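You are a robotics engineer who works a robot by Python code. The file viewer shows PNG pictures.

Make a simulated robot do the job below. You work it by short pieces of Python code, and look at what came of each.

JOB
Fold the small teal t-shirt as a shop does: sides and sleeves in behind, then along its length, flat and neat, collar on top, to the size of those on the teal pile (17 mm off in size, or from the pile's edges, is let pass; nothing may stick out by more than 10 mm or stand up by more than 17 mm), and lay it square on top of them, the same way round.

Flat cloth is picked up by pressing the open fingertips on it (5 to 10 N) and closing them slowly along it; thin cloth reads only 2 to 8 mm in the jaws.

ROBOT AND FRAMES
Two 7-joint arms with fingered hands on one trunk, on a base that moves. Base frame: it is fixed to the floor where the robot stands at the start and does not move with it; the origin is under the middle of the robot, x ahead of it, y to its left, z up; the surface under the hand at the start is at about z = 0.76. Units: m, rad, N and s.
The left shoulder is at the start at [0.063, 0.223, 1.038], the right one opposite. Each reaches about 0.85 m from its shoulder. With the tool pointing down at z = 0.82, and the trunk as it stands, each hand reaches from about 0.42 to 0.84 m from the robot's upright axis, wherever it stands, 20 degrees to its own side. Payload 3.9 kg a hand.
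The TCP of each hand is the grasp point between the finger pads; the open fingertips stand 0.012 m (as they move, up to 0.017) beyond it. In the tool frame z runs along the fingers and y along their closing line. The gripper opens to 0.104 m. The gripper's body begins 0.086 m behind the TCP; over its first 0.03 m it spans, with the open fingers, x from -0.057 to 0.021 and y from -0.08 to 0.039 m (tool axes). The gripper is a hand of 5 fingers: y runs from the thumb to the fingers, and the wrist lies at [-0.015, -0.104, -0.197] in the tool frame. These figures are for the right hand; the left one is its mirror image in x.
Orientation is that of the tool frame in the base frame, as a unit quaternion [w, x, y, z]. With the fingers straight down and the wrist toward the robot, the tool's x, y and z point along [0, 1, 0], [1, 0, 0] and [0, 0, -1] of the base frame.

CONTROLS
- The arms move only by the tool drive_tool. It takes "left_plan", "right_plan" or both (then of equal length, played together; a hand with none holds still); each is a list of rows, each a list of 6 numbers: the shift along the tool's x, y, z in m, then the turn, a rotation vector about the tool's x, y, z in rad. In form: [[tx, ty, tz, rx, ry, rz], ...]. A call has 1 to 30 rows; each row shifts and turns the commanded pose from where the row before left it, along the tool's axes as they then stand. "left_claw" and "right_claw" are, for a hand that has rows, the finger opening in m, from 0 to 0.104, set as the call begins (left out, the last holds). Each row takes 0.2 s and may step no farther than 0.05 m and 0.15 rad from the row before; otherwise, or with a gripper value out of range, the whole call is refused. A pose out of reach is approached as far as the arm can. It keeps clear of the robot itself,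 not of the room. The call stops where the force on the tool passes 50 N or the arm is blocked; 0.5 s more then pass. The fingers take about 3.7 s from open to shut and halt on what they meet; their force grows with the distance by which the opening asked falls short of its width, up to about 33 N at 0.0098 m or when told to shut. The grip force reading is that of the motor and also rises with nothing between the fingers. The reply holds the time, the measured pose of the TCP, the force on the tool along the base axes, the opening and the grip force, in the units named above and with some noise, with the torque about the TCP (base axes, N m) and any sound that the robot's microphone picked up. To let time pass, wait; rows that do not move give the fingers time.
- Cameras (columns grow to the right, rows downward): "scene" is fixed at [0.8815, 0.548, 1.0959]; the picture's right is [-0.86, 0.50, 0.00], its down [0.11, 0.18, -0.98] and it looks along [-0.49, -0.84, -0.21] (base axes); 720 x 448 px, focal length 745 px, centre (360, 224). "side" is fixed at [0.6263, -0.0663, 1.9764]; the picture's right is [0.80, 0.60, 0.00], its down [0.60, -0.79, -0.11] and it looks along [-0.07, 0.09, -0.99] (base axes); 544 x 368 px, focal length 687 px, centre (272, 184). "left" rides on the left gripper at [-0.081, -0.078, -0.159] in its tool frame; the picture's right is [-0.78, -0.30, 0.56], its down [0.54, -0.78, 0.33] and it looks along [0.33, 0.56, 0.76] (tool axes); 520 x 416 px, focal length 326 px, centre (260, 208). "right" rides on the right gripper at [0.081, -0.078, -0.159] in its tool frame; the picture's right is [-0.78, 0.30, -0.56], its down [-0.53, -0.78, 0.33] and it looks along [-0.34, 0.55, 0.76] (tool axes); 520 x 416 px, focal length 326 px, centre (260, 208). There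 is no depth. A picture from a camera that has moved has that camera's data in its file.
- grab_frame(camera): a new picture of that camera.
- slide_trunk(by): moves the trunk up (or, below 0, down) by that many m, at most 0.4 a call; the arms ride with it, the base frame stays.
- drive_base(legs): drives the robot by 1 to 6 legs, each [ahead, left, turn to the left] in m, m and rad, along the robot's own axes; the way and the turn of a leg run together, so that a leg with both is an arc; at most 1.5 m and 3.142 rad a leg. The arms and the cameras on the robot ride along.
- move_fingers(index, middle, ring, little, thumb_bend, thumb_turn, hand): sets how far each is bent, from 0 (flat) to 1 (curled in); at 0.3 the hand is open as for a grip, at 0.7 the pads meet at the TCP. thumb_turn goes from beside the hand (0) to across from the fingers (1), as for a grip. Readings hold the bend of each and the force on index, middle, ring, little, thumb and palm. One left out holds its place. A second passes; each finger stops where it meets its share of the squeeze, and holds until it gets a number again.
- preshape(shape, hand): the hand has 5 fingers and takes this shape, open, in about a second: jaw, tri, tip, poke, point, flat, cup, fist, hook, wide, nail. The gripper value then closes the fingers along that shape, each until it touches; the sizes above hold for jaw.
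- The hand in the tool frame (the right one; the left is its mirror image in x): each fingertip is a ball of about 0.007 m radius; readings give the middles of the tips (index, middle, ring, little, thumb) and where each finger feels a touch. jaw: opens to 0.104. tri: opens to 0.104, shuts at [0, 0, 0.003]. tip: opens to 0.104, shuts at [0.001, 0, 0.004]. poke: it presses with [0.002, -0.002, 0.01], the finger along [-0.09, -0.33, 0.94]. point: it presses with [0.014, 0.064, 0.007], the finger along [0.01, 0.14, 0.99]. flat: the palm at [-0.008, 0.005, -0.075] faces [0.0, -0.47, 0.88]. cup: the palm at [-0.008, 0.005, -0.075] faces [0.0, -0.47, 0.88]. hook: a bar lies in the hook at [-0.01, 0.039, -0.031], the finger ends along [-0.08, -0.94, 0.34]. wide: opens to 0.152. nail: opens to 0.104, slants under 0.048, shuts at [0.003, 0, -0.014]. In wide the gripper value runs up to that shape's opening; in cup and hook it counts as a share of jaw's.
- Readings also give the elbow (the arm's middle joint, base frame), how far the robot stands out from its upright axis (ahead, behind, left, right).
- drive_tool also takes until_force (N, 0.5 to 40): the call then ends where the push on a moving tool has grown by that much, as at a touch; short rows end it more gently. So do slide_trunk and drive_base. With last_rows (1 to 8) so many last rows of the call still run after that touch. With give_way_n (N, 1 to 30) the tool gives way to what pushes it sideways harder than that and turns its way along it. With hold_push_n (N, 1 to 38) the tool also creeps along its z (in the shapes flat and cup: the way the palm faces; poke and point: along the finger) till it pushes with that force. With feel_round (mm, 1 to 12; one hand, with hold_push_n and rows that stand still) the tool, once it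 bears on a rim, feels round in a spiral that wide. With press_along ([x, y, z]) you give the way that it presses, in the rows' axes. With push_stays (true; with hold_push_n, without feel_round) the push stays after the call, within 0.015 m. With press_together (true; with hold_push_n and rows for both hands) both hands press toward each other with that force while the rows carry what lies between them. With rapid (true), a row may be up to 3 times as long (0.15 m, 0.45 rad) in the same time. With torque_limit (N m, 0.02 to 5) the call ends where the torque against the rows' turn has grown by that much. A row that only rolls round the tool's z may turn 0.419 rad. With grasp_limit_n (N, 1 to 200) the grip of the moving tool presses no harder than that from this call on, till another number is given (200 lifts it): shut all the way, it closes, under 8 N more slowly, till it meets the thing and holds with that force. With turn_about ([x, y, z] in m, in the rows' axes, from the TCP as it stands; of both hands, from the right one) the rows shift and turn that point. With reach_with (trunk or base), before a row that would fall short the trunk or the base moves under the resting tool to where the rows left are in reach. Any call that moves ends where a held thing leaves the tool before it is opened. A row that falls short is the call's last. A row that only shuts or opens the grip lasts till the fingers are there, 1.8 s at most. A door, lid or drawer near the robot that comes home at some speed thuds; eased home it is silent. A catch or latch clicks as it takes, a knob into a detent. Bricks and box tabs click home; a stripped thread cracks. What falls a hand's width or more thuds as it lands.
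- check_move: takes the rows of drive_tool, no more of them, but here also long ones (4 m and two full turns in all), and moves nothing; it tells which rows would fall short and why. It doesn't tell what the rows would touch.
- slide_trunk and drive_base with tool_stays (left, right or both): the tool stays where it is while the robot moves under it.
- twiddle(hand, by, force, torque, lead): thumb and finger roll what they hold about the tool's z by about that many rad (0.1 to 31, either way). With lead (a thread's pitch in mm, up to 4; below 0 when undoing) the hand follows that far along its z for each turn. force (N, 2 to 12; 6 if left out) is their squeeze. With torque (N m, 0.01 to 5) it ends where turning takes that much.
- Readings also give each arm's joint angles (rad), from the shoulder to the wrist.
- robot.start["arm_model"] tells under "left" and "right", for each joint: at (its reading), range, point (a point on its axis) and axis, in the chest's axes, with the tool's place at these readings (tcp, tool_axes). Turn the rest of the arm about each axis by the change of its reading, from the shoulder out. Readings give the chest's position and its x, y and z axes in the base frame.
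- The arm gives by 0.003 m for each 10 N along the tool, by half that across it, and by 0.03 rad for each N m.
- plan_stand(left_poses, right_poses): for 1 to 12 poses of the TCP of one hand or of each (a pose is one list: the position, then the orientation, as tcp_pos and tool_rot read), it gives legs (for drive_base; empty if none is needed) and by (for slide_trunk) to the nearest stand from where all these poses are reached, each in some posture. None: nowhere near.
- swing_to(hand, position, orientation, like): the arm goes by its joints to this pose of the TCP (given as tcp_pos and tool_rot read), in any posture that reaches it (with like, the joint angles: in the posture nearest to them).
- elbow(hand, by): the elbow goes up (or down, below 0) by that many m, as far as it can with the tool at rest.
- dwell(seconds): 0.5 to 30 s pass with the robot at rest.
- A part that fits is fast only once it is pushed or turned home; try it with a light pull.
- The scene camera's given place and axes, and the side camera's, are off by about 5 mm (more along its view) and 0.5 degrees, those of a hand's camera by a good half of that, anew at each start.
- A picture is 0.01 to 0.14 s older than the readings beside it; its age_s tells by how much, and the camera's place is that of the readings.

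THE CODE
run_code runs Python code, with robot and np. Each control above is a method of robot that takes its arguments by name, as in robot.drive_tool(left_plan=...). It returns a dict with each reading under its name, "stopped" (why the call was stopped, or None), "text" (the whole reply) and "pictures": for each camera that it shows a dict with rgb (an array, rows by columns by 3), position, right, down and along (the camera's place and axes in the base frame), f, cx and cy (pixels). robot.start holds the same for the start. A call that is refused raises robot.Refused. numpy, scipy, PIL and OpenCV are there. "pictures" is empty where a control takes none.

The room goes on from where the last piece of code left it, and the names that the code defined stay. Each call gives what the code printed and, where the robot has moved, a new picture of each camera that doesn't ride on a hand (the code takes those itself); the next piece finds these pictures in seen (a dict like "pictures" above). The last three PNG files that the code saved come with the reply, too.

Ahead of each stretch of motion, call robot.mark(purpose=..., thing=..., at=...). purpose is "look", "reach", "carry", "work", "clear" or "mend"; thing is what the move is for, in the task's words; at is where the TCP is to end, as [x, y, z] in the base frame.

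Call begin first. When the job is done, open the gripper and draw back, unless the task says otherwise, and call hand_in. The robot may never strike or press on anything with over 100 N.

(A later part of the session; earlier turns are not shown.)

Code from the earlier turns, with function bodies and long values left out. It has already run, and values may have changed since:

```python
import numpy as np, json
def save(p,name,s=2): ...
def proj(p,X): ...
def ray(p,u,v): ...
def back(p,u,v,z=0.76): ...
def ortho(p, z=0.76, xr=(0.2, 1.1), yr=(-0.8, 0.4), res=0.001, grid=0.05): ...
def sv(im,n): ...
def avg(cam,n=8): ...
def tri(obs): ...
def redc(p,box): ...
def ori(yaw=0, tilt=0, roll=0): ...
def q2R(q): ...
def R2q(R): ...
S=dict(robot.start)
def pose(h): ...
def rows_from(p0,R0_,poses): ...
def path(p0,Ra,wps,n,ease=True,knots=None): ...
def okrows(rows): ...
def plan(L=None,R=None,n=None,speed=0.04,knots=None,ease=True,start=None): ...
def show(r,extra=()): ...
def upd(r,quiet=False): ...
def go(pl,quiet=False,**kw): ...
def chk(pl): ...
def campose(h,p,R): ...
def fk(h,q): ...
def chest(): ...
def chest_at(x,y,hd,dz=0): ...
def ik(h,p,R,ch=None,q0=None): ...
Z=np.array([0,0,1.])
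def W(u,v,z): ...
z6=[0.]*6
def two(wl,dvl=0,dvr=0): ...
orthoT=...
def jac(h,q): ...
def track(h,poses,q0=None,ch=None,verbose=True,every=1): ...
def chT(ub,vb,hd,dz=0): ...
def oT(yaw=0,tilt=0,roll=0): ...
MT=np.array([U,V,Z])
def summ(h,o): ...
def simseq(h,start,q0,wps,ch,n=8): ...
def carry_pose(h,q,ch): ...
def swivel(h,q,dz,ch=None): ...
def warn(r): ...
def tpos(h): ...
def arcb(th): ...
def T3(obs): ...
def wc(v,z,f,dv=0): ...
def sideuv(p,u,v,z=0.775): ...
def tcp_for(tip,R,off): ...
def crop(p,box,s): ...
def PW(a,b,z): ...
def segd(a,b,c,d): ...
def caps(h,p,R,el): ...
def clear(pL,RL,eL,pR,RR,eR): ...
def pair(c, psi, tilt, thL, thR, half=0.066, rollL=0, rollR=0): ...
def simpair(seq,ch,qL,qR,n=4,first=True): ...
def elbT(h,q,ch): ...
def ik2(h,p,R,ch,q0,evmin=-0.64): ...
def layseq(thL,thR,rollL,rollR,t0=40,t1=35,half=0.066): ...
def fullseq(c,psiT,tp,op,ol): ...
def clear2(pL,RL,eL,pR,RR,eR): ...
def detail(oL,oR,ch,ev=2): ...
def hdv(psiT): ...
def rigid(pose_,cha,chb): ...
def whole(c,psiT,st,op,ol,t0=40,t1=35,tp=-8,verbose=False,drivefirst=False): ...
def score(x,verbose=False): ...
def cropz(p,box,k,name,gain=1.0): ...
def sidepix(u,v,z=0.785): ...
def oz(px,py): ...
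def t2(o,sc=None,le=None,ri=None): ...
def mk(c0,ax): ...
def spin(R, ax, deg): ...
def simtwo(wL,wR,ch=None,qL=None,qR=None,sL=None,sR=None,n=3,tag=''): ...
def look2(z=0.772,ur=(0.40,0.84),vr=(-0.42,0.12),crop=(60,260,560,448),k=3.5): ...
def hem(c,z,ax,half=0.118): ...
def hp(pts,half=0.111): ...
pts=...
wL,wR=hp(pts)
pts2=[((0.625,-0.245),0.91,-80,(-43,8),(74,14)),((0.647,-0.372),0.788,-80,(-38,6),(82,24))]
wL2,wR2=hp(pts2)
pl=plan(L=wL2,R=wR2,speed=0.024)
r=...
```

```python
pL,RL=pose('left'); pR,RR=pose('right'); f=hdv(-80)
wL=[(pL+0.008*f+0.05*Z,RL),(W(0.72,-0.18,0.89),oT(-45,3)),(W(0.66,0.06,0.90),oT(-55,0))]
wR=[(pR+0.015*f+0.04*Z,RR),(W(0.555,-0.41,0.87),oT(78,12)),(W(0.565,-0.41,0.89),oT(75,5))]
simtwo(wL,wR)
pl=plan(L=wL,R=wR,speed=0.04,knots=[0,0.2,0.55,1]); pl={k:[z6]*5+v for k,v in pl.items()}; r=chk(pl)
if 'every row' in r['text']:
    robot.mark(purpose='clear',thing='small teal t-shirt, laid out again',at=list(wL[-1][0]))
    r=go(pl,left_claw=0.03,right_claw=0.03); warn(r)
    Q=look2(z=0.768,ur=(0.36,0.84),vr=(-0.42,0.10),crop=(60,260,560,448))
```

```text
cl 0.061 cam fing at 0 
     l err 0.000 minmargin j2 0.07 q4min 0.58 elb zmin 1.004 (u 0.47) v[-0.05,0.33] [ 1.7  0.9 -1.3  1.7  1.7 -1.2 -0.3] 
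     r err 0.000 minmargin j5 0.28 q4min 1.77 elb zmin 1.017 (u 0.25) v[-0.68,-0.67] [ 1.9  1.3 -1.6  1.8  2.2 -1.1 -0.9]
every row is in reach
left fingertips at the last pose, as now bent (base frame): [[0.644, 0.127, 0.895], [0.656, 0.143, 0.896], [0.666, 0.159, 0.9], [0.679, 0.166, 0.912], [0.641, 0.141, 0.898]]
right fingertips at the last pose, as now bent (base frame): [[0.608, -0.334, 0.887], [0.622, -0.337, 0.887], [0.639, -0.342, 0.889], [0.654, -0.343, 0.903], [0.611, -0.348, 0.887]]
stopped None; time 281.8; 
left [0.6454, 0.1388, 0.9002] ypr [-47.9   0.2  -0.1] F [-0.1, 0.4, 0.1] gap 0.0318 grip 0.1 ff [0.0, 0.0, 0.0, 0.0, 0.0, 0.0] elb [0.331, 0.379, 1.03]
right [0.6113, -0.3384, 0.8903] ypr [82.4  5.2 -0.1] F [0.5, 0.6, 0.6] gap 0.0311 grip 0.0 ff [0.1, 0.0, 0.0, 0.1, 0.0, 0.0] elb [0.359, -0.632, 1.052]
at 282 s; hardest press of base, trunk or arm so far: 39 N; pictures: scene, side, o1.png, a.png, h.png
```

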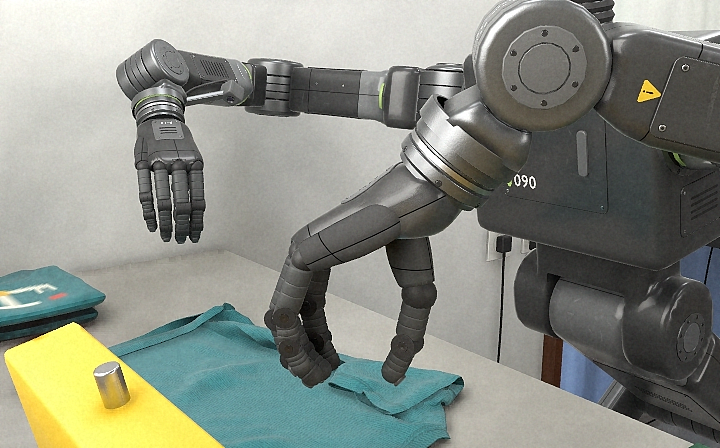

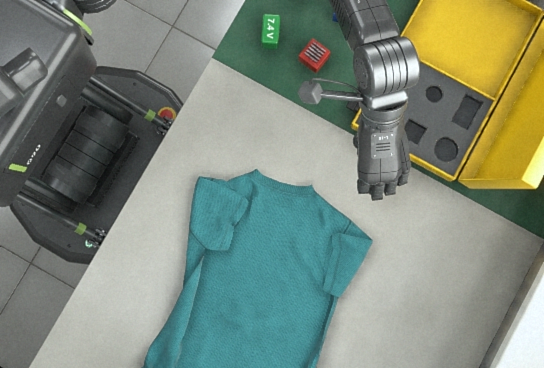

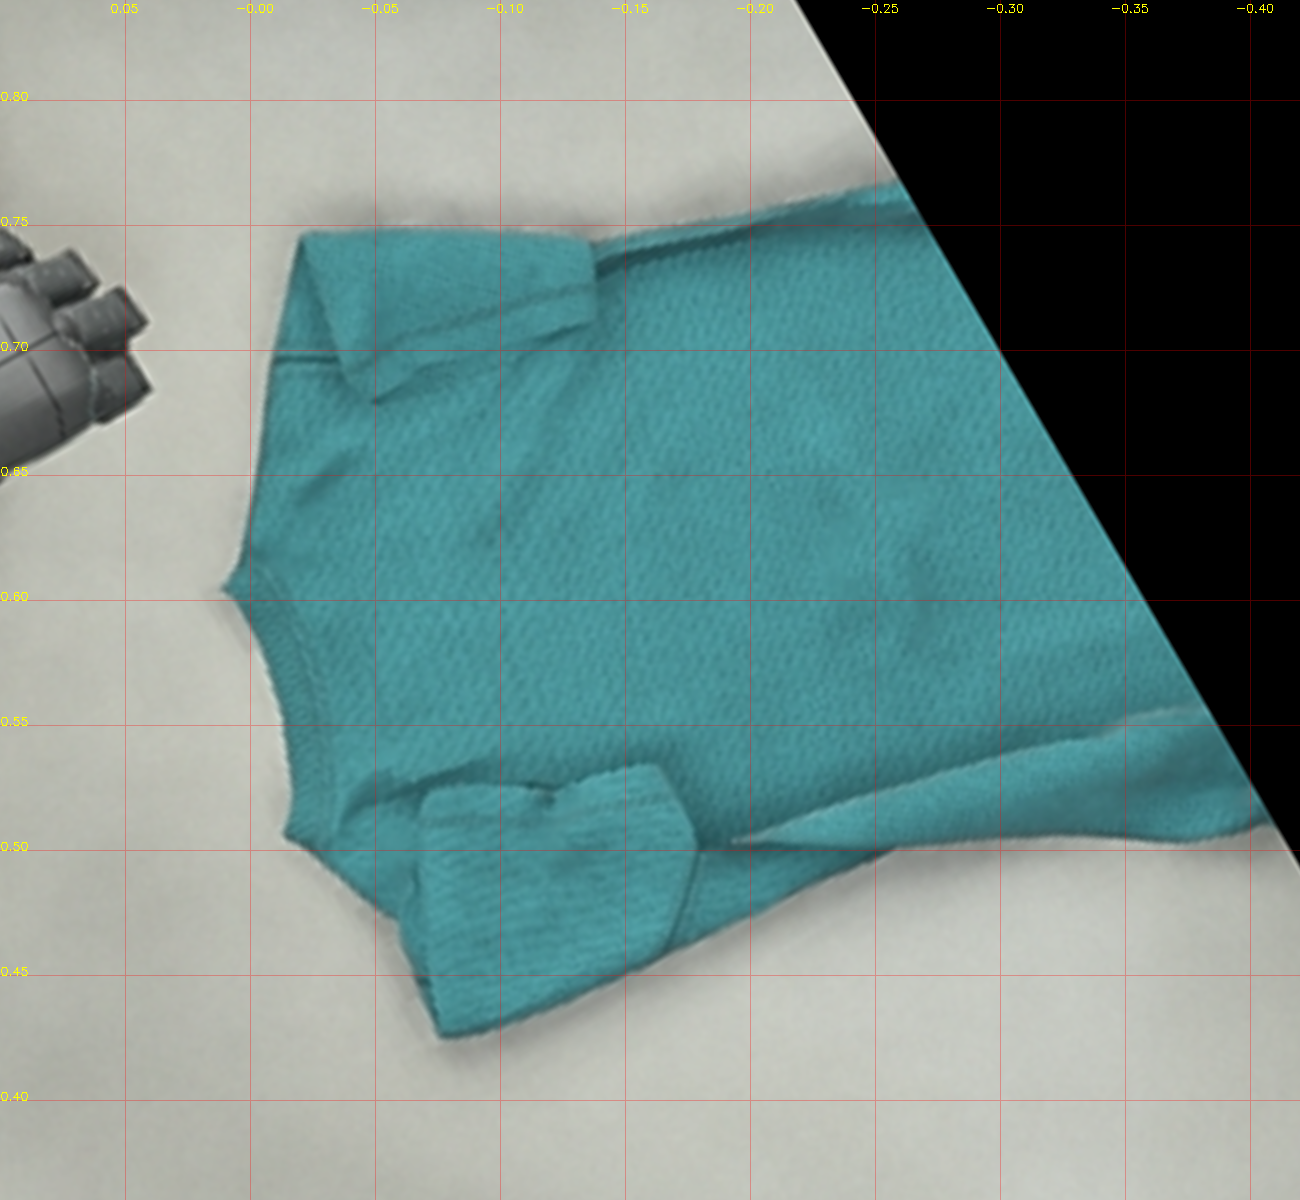

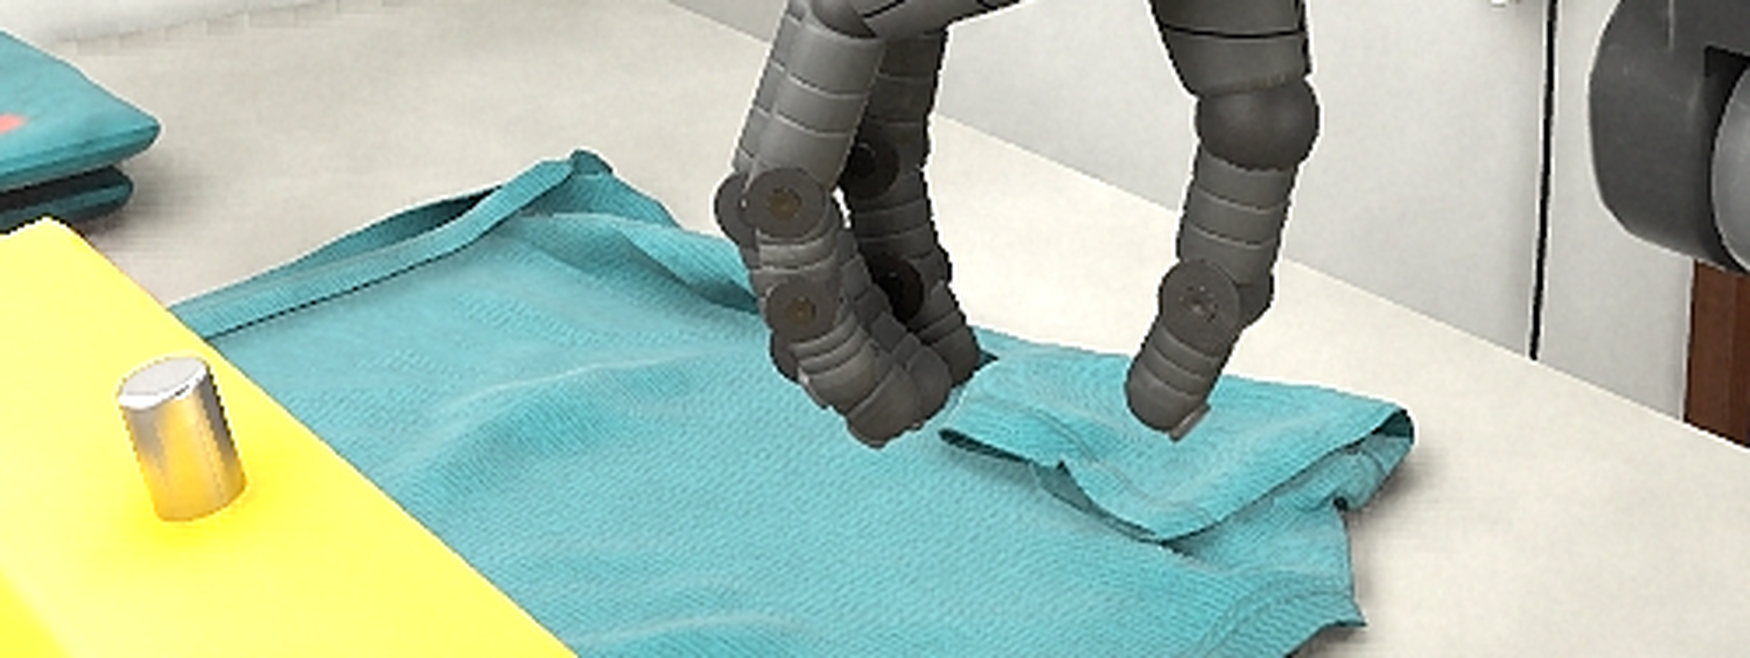

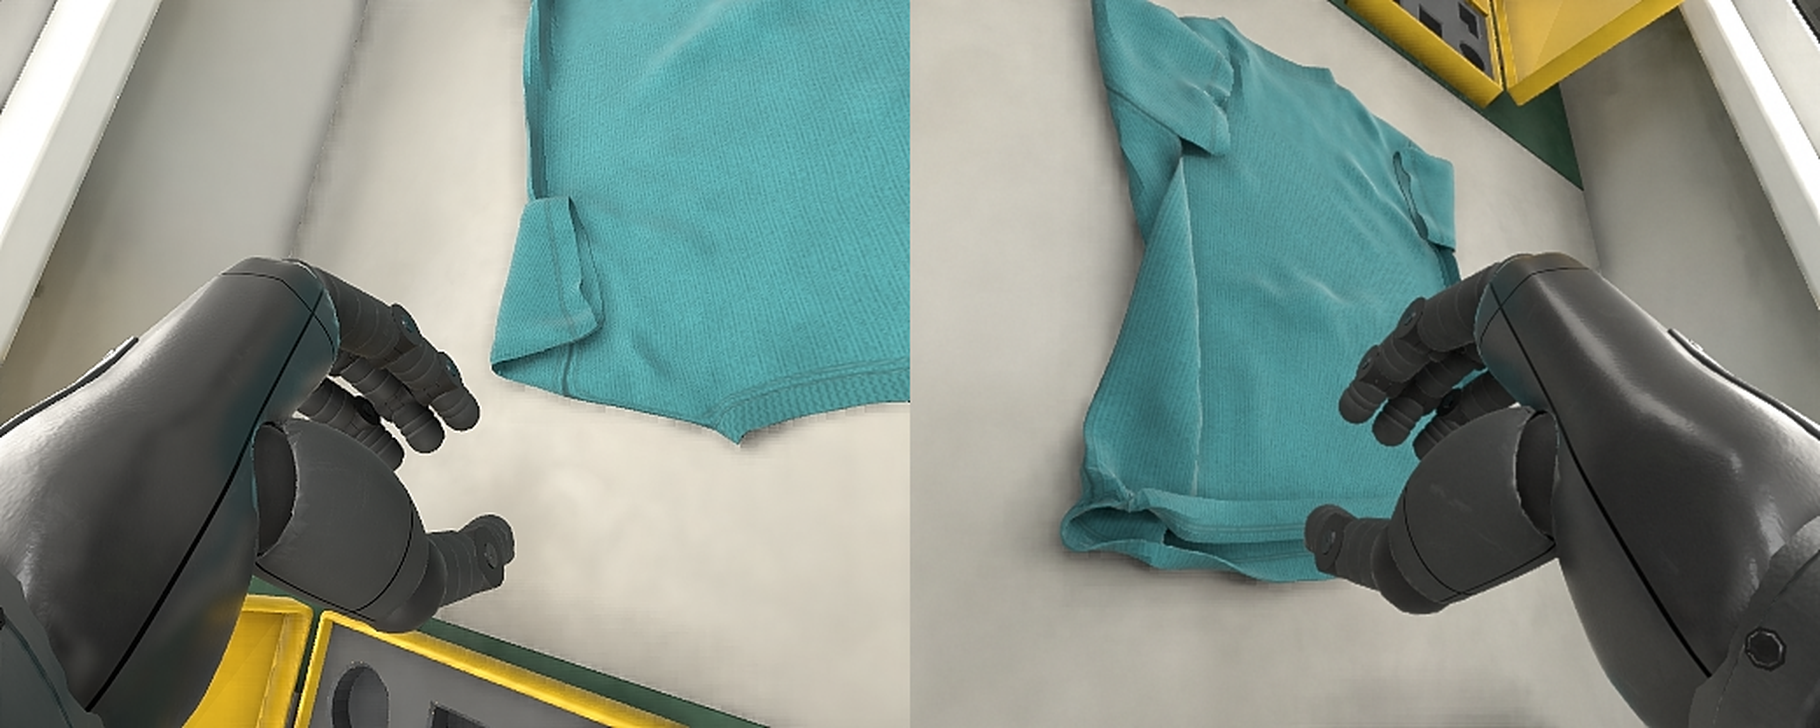

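```python
Q={c:avg(c,8) for c in ['scene','side','left','right']}; QA=Q
sv(orthoT(Q['right'],z=0.770,ur=(0.44,0.82),vr=(-0.48,-0.14),res=0.0003),'o1.png')
cropz(Q['right'],(60,200,290,360),6,'c.png',1.3)
cropz(Q['scene'],(90,280,290,380),8,'a.png',1.3)
```

```text
at 282 s; hardest press of base, trunk or arm so far: 39 N; pictures: o1.png, c.png, a.png
```

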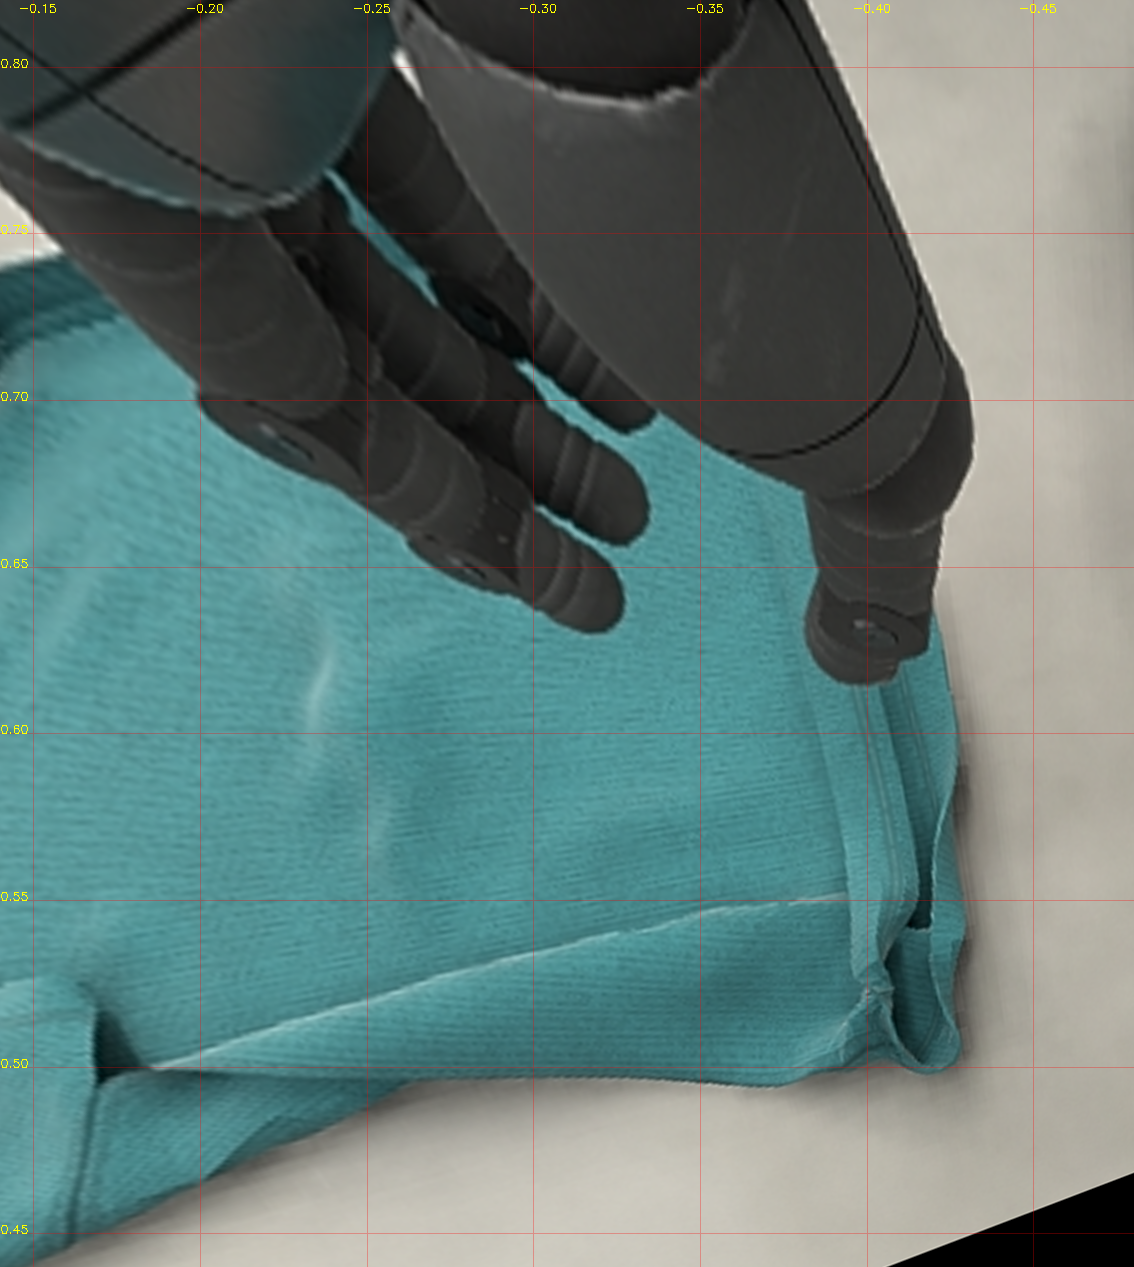

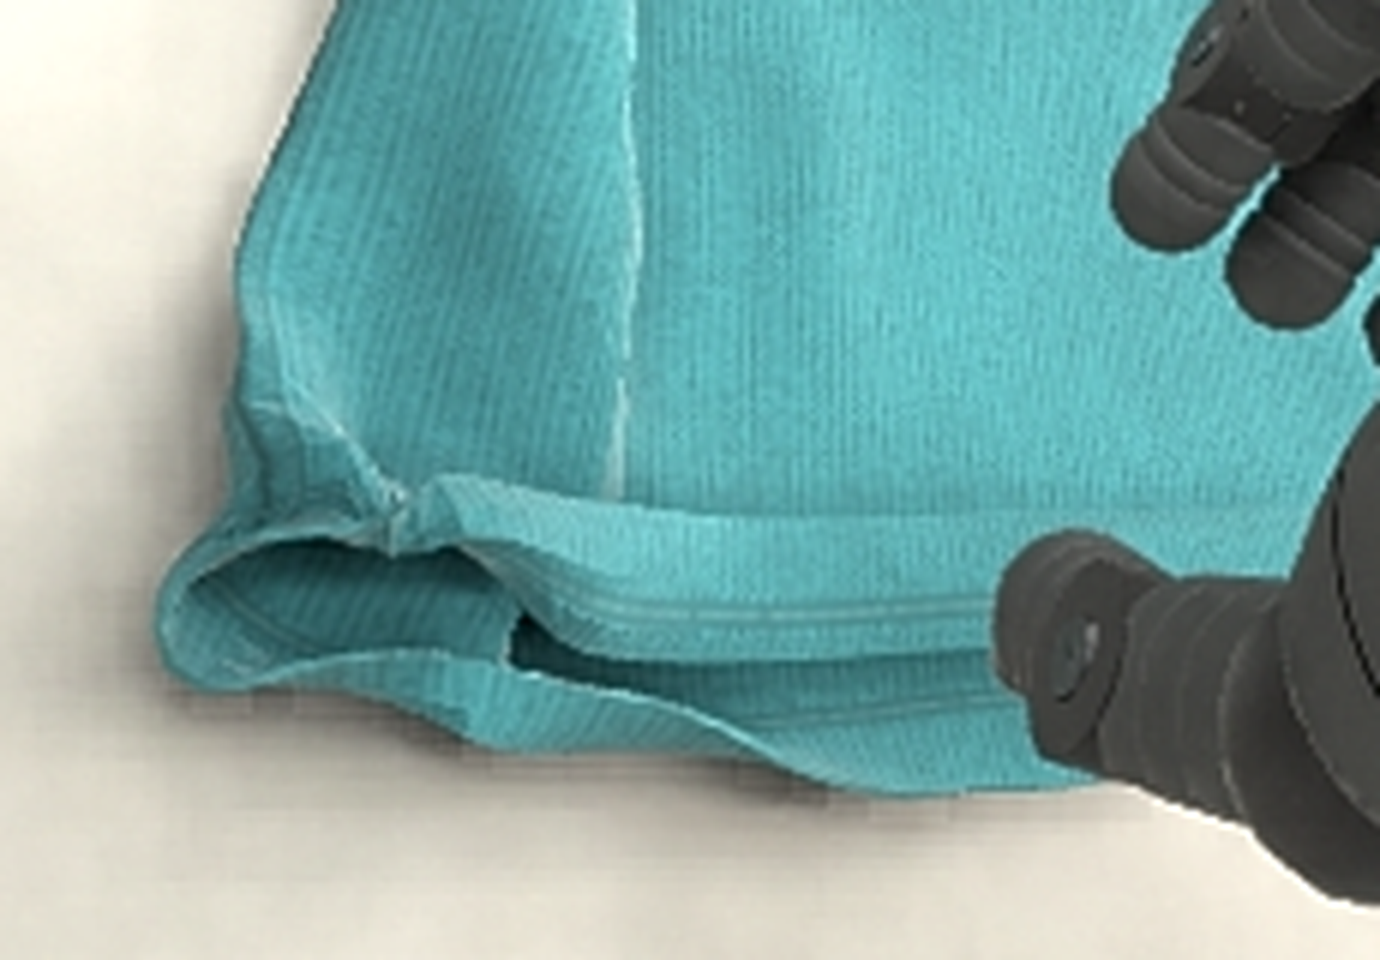

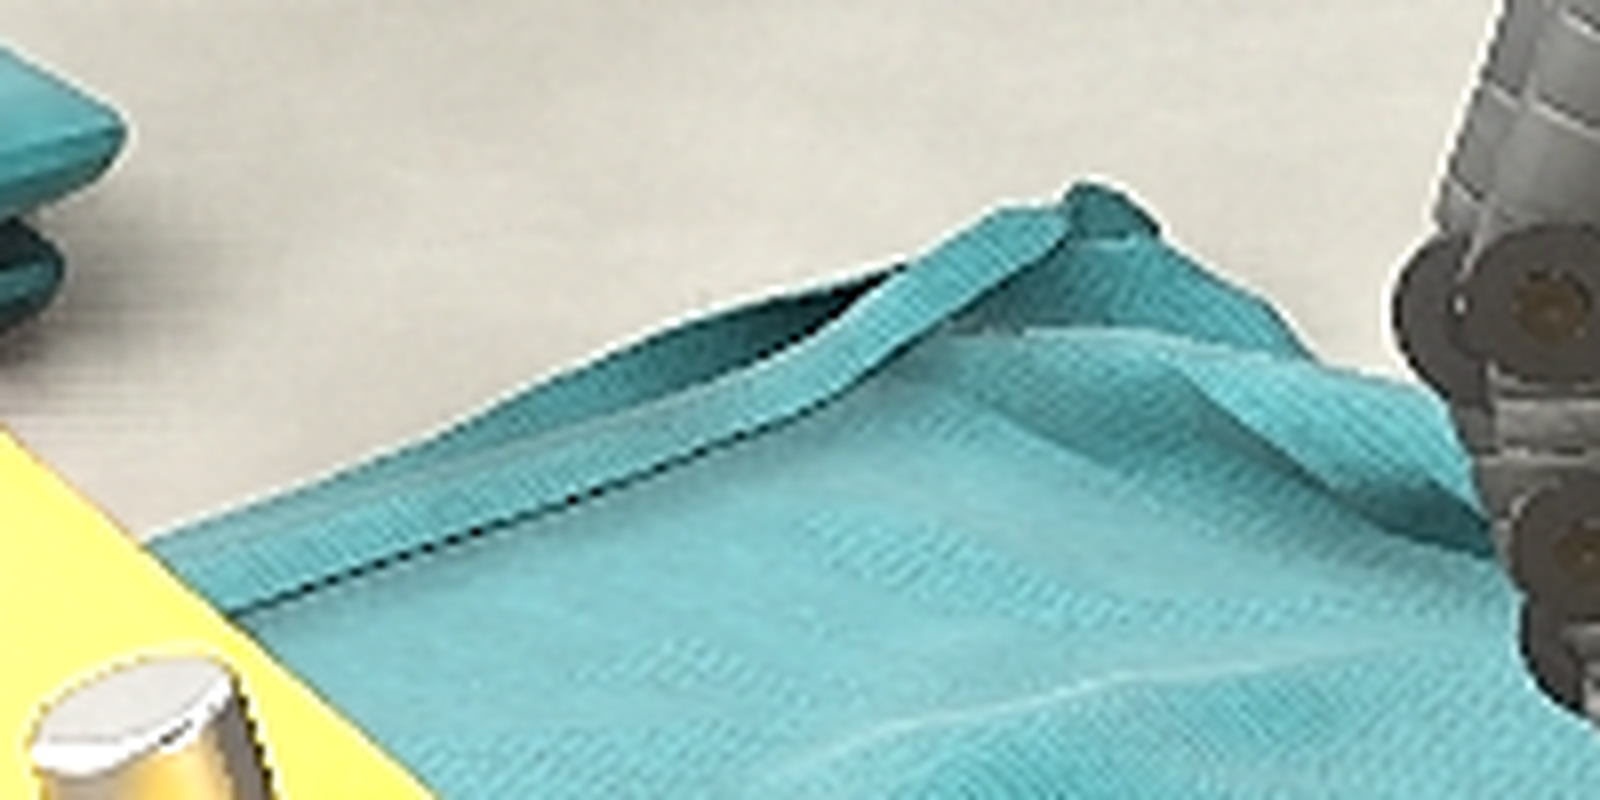

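```python
a=W(0.579,-0.078,0.779); Ra=oT(-68,0); b=W(0.580,-0.004,0.779); Rb=oT(-62,0)
wL=[(W(0.60,-0.03,0.875),oT(-62,0)),(a+0.035*Z,Ra),(a,Ra)]
wR=[(W(0.60,-0.39,0.89),oT(55,4)),(W(0.63,-0.37,0.885),oT(40,3,4)),(W(0.645,-0.36,0.88),oT(30,2,6))]
simtwo(wL,wR)
pl=plan(L=wL,R=wR,n=14,knots=[0,0.42,0.76,1]); r=chk(pl)
if 'every row' in r['text']:
    robot.mark(purpose='mend',thing='small teal t-shirt: slide it back and hold it for smoothing',at=list(b))
    r=go(pl,left_claw=0.065,right_claw=0.10); warn(r)
    r=go({'left_plan':[z6]*5},hold_push_n=4); warn(r)
    z=pose('left')[0][2]-0.001; b[2]=z
    r=go(plan(L=[(b,Rb)],speed=0.012)); warn(r)
    Q=look2(z=0.768,ur=(0.36,0.84),vr=(-0.42,0.12),crop=(60,260,560,448))
```

```text
cl 0.223 fing fing at 8 
     l err 0.000 minmargin j4 0.59 q4min 1.75 elb zmin 0.977 (u 0.41) v[0.29,0.33] [ 1.5  0.8 -1.4  1.9  1.4 -0.9 -0.1] 
     r err 0.000 minmargin j4 0.63 q4min 1.83 elb zmin 1.054 (u 0.28) v[-0.67,-0.64] [ 2.   1.1 -1.7  1.8  1.6 -0.9  0.3]
every row is in reach
left fingertips at the last pose, as now bent (base frame): [[0.59, -0.028, 0.774], [0.605, -0.021, 0.774], [0.62, -0.012, 0.778], [0.634, -0.006, 0.79], [0.573, 0.015, 0.775]]
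right fingertips at the last pose, as now bent (base frame): [[0.699, -0.26, 0.877], [0.708, -0.274, 0.876], [0.719, -0.287, 0.878], [0.729, -0.3, 0.888], [0.665, -0.292, 0.876]]
stopped None; time 285.0; 
left [0.5848, -0.0065, 0.7781] ypr [-60.6  -0.3   0.2] F [-0.1, 0.4, -0.2] gap 0.0633 grip 0.1 ff [0.0, 0.1, 0.1, 0.1, 0.0, 0.1] elb [0.371, 0.34, 0.979]
right [0.6841, -0.2788, 0.8803] ypr [36.8  1.8  6.2] F [0.5, 0.1, 0.8] gap 0.0973 grip 0.0 ff [0.0, 0.0, 0.1, 0.0, 0.0, 0.1] elb [0.41, -0.597, 1.072]
stopped None; time 286.4; 
left [0.585, -0.0067, 0.7734] ypr [-60.6   0.2   0.2] F [0.2, 0.8, 4.8] gap 0.063 grip 0.0 ff [0.0, 0.1, 0.1, 0.1, 0.0, 0.1] elb [0.37, 0.34, 0.975]
right [0.6841, -0.2787, 0.8798] ypr [37.   1.8  6.2] F [0.3, 0.2, 0.7] gap 0.0973 grip 0.0 ff [0.0, 0.0, 0.0, 0.1, 0.0, 0.1] elb [0.41, -0.597, 1.071]
stopped None; time 288.4; 
left [0.5764, 0.0658, 0.7736] ypr [-55.4   0.3  -0.1] F [-0.1, -0.6, 5.9] gap 0.063 grip 0.1 ff [0.0, 0.0, 0.0, 0.0, 0.0, 0.0] elb [0.318, 0.38, 0.982]
right [0.684, -0.2787, 0.88] ypr [37.   1.8  6.2] F [0.5, 0.2, 0.8] gap 0.0973 grip 0.0 ff [0.0, 0.1, 0.0, 0.1, 0.0, 0.1] elb [0.41, -0.596, 1.071]
at 288 s; hardest press of base, trunk or arm so far: 39 N; pictures: scene, side, o1.png, a.png, h.png
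```

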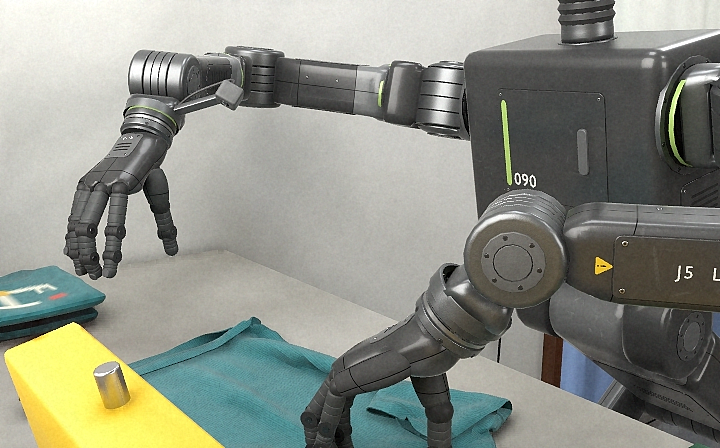

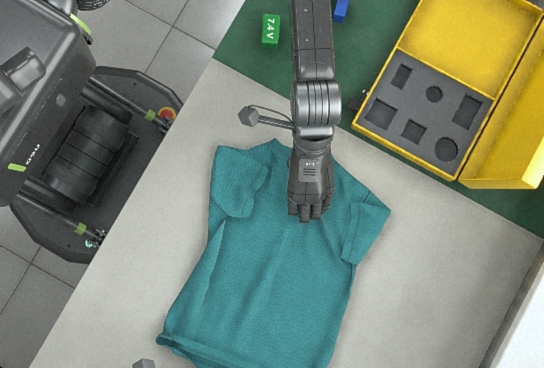

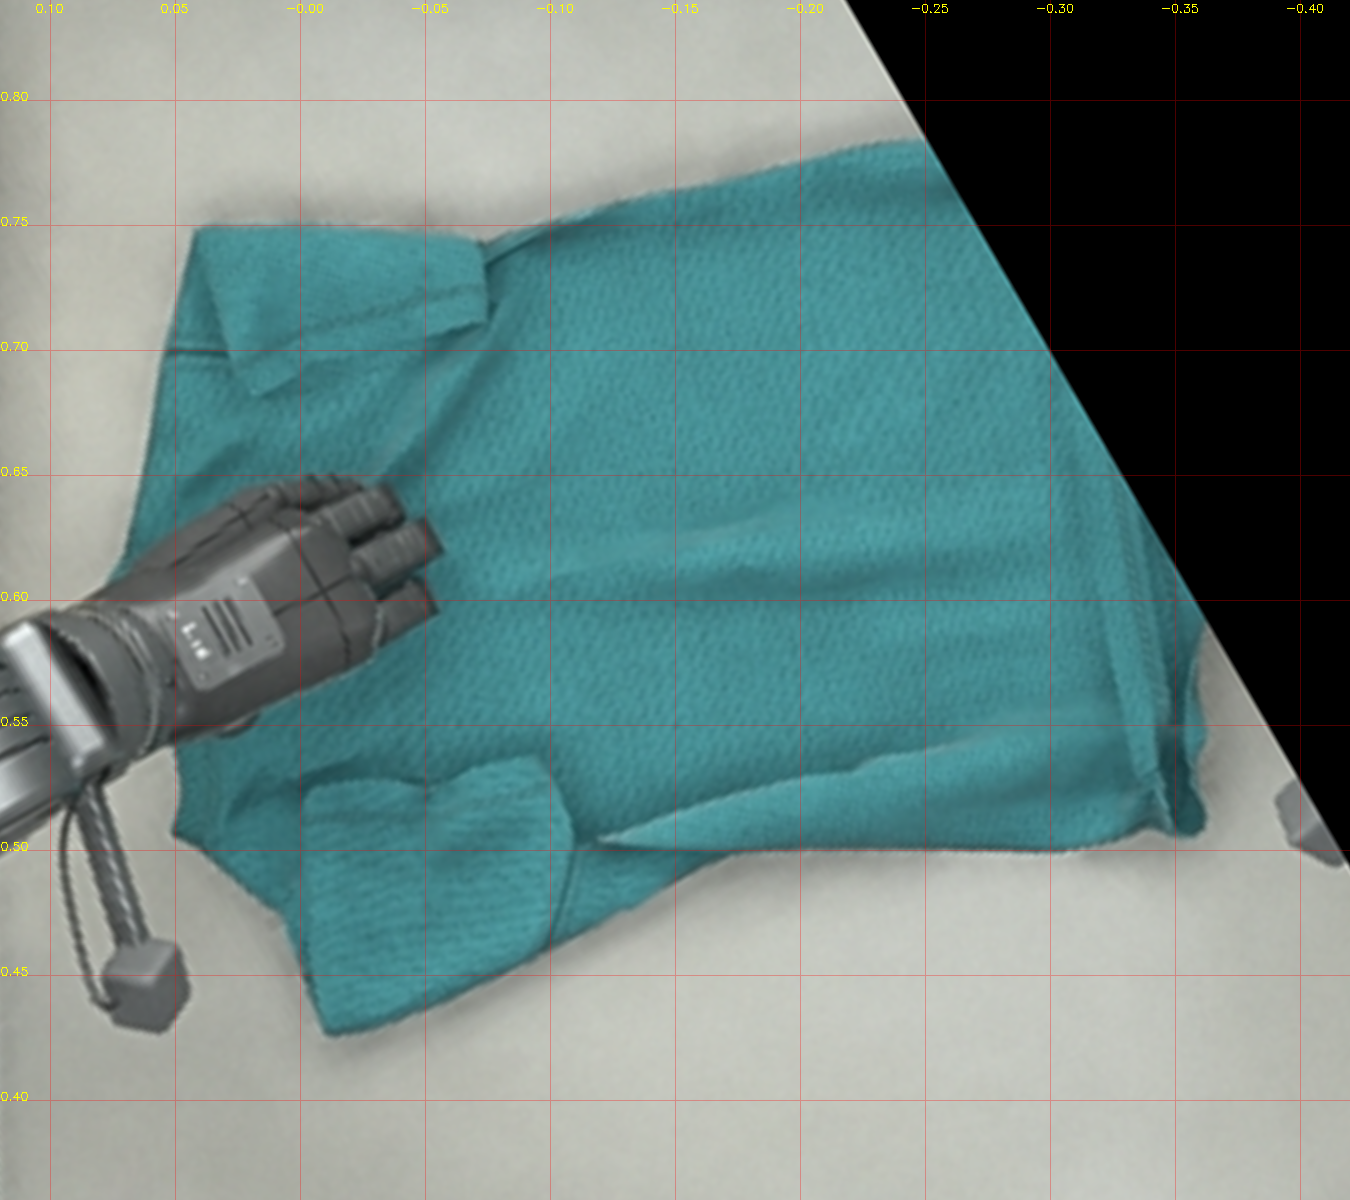

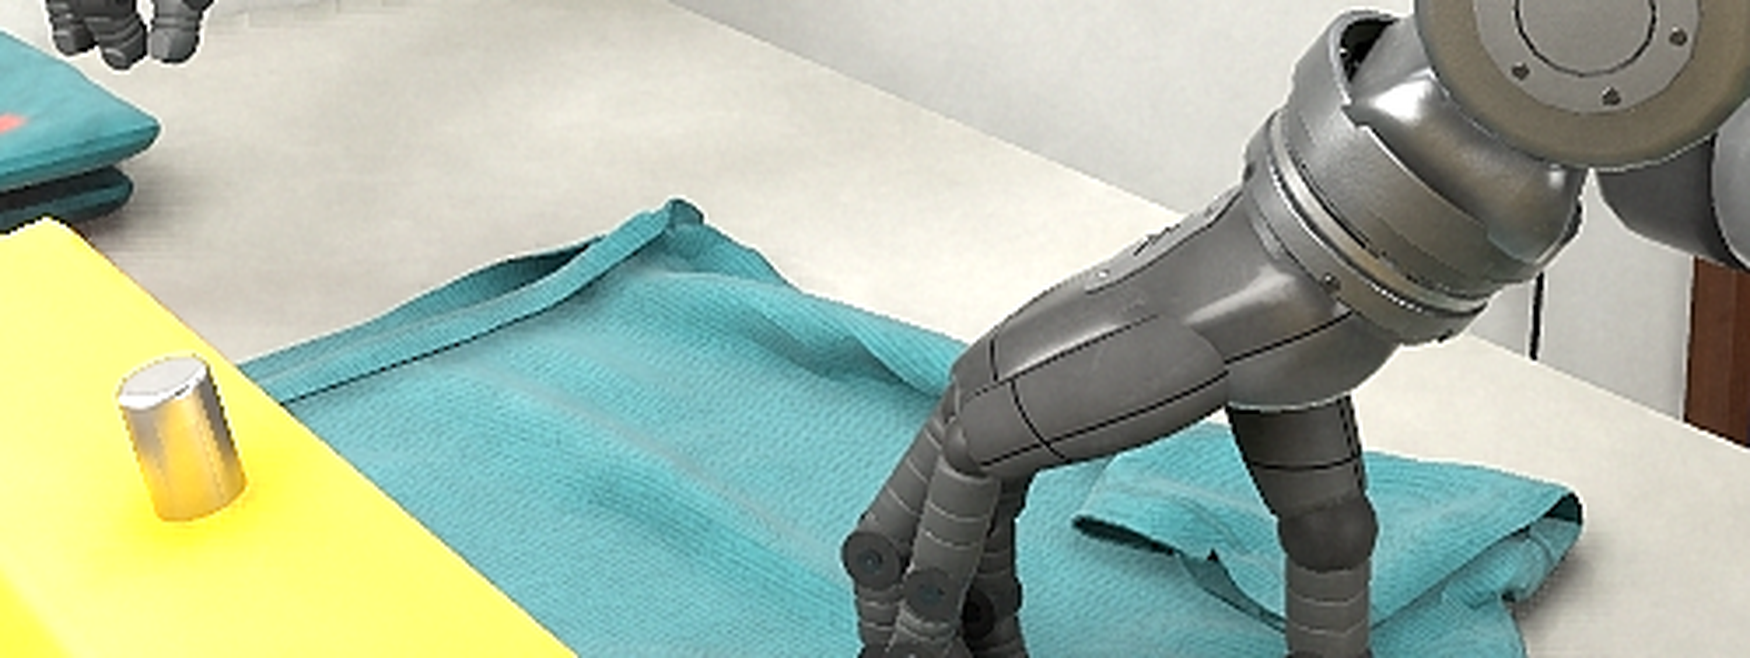

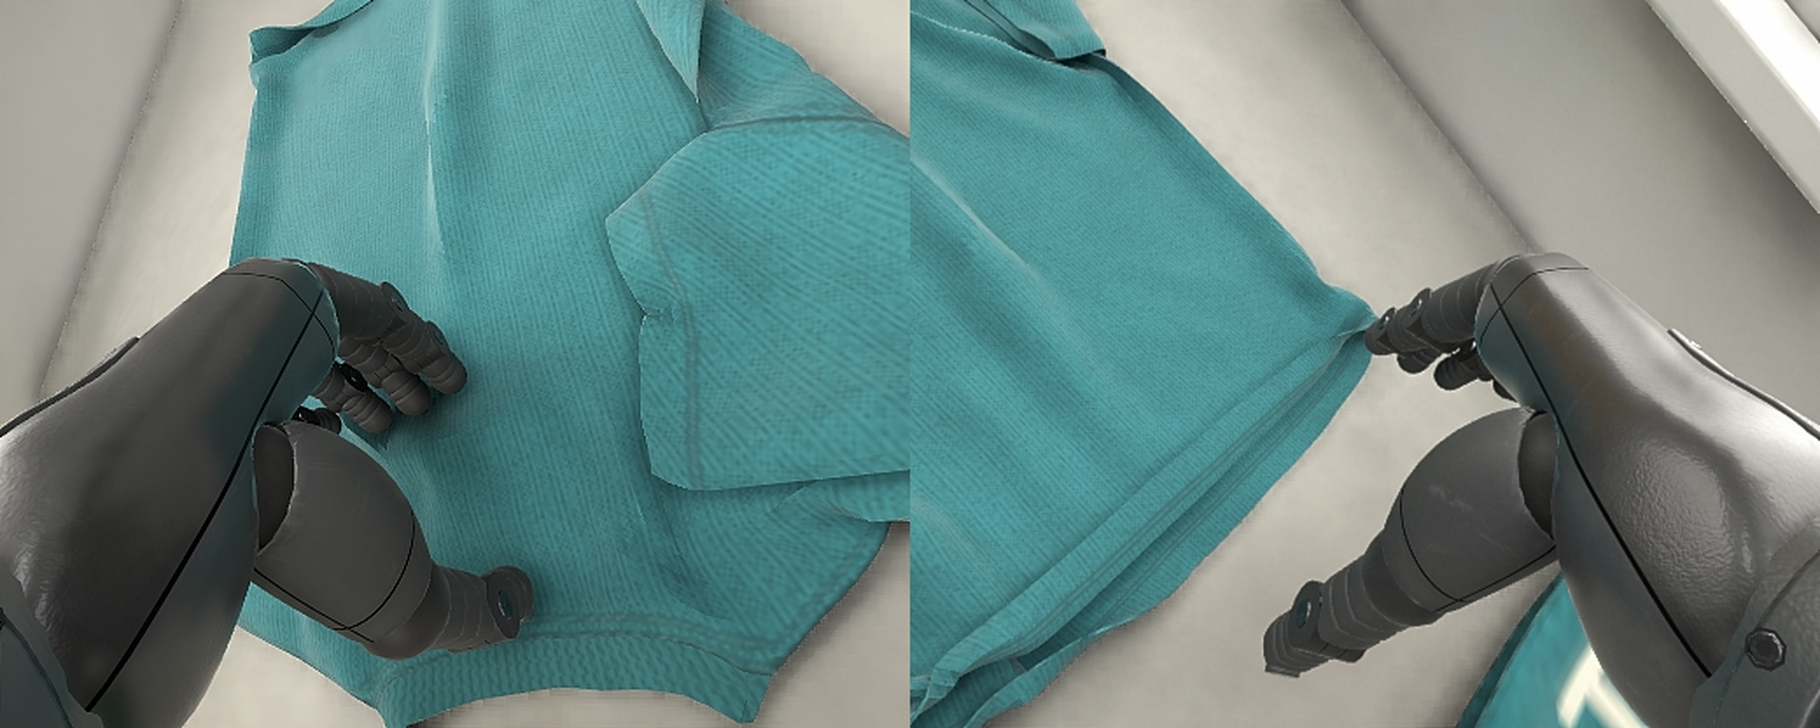

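```python
sv(orthoT(Q['right'],z=0.768,ur=(0.48,0.84),vr=(-0.42,-0.20),res=0.0003),'o1.png')
print(S['right_fingertips'])
```

```text
[[0.0064, 0.0545, 0.0038], [-0.011, 0.0563, 0.0041], [-0.0284, 0.0578, 0.0001], [-0.0428, 0.0557, -0.018], [0.0005, -0.0579, 0.0024]]
at 288 s; hardest press of base, trunk or arm so far: 39 N; pictures: o1.png
```

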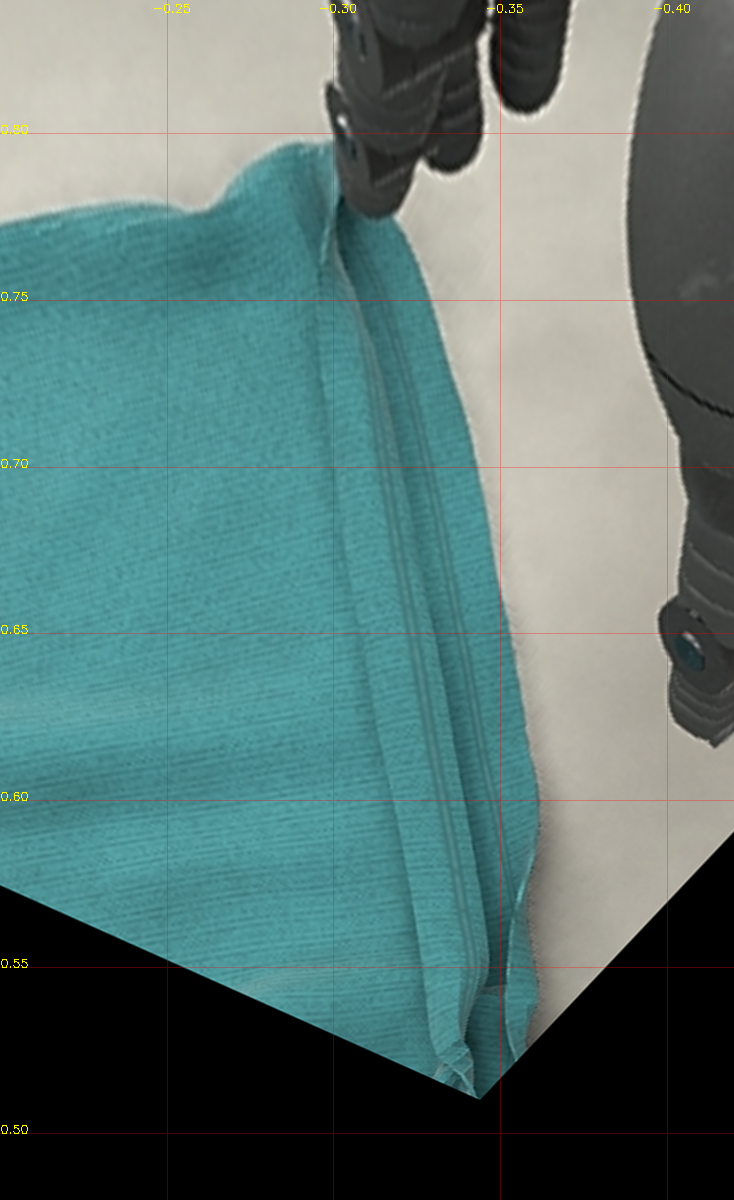

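```python
Rk=oT(23,2,7); s0=W(0.6415,-0.282,0.775); s1=s0+0.078*hdv(-77)
wR=[(s0+0.04*Z+0.012*hdv(103),Rk),(s0,Rk)]
oR,_,_=simseq('right',pose('right'),np.array(S['right_joint angles']),wR+[(s1,Rk)],chest(),4); print(summ('right',oR))
pl=plan(R=wR,speed=0.025); r=chk(pl)
if 'every row' in r['text']:
    robot.mark(purpose='work',thing='small teal t-shirt: smooth the hem band flat',at=list(s1))
    r=go(pl); warn(r)
    r=go(plan(R=[(s1,Rk)],speed=0.010)); warn(r)
    Q=look2(z=0.768,ur=(0.36,0.84),vr=(-0.42,0.12),crop=(60,260,400,420),k=5)
```

```text
r err 0.000 minmargin j4 0.58 q4min 1.81 elb zmin 1.038 (u 0.39) v[-0.63,-0.60]
every row is in reach
right fingertips at the last pose, as now bent (base frame): [[0.716, -0.169, 0.774], [0.726, -0.182, 0.772], [0.736, -0.197, 0.774], [0.742, -0.213, 0.79], [0.621, -0.23, 0.771]]
stopped None; time 290.7; 
left [0.5768, 0.0664, 0.7737] ypr [-55.4   0.4   0. ] F [-0.1, 0.3, 6.1] gap 0.0633 grip 0.0 ff [0.0, 0.0, 0.1, 0.1, 0.0, 0.0] elb [0.318, 0.38, 0.982]
right [0.6716, -0.2011, 0.7757] ypr [29.9  2.2  6.8] F [0.6, 0.6, 0.7] gap 0.0973 grip 0.0 ff [0.0, 0.0, 0.1, 0.1, 0.1, 0.0] elb [0.458, -0.552, 1.038]
stopped None; time 293.2; 
left [0.5766, 0.0664, 0.7736] ypr [-55.4   0.3  -0.1] F [-1.0, 0.5, 6.4] gap 0.0648 grip 0.1 ff [0.0, 0.1, 0.0, 0.0, 0.0, 0.0] elb [0.318, 0.38, 0.981]
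right [0.6975, -0.2751, 0.7753] ypr [29.9  2.2  6.8] F [0.3, 0.5, 0.3] gap 0.0973 grip 0.0 ff [0.0, 0.1, 0.1, 0.0, 0.0, 0.0] elb [0.426, -0.586, 1.042]
at 293 s; hardest press of base, trunk or arm so far: 39 N; pictures: scene, side, o1.png, a.png, h.png
```

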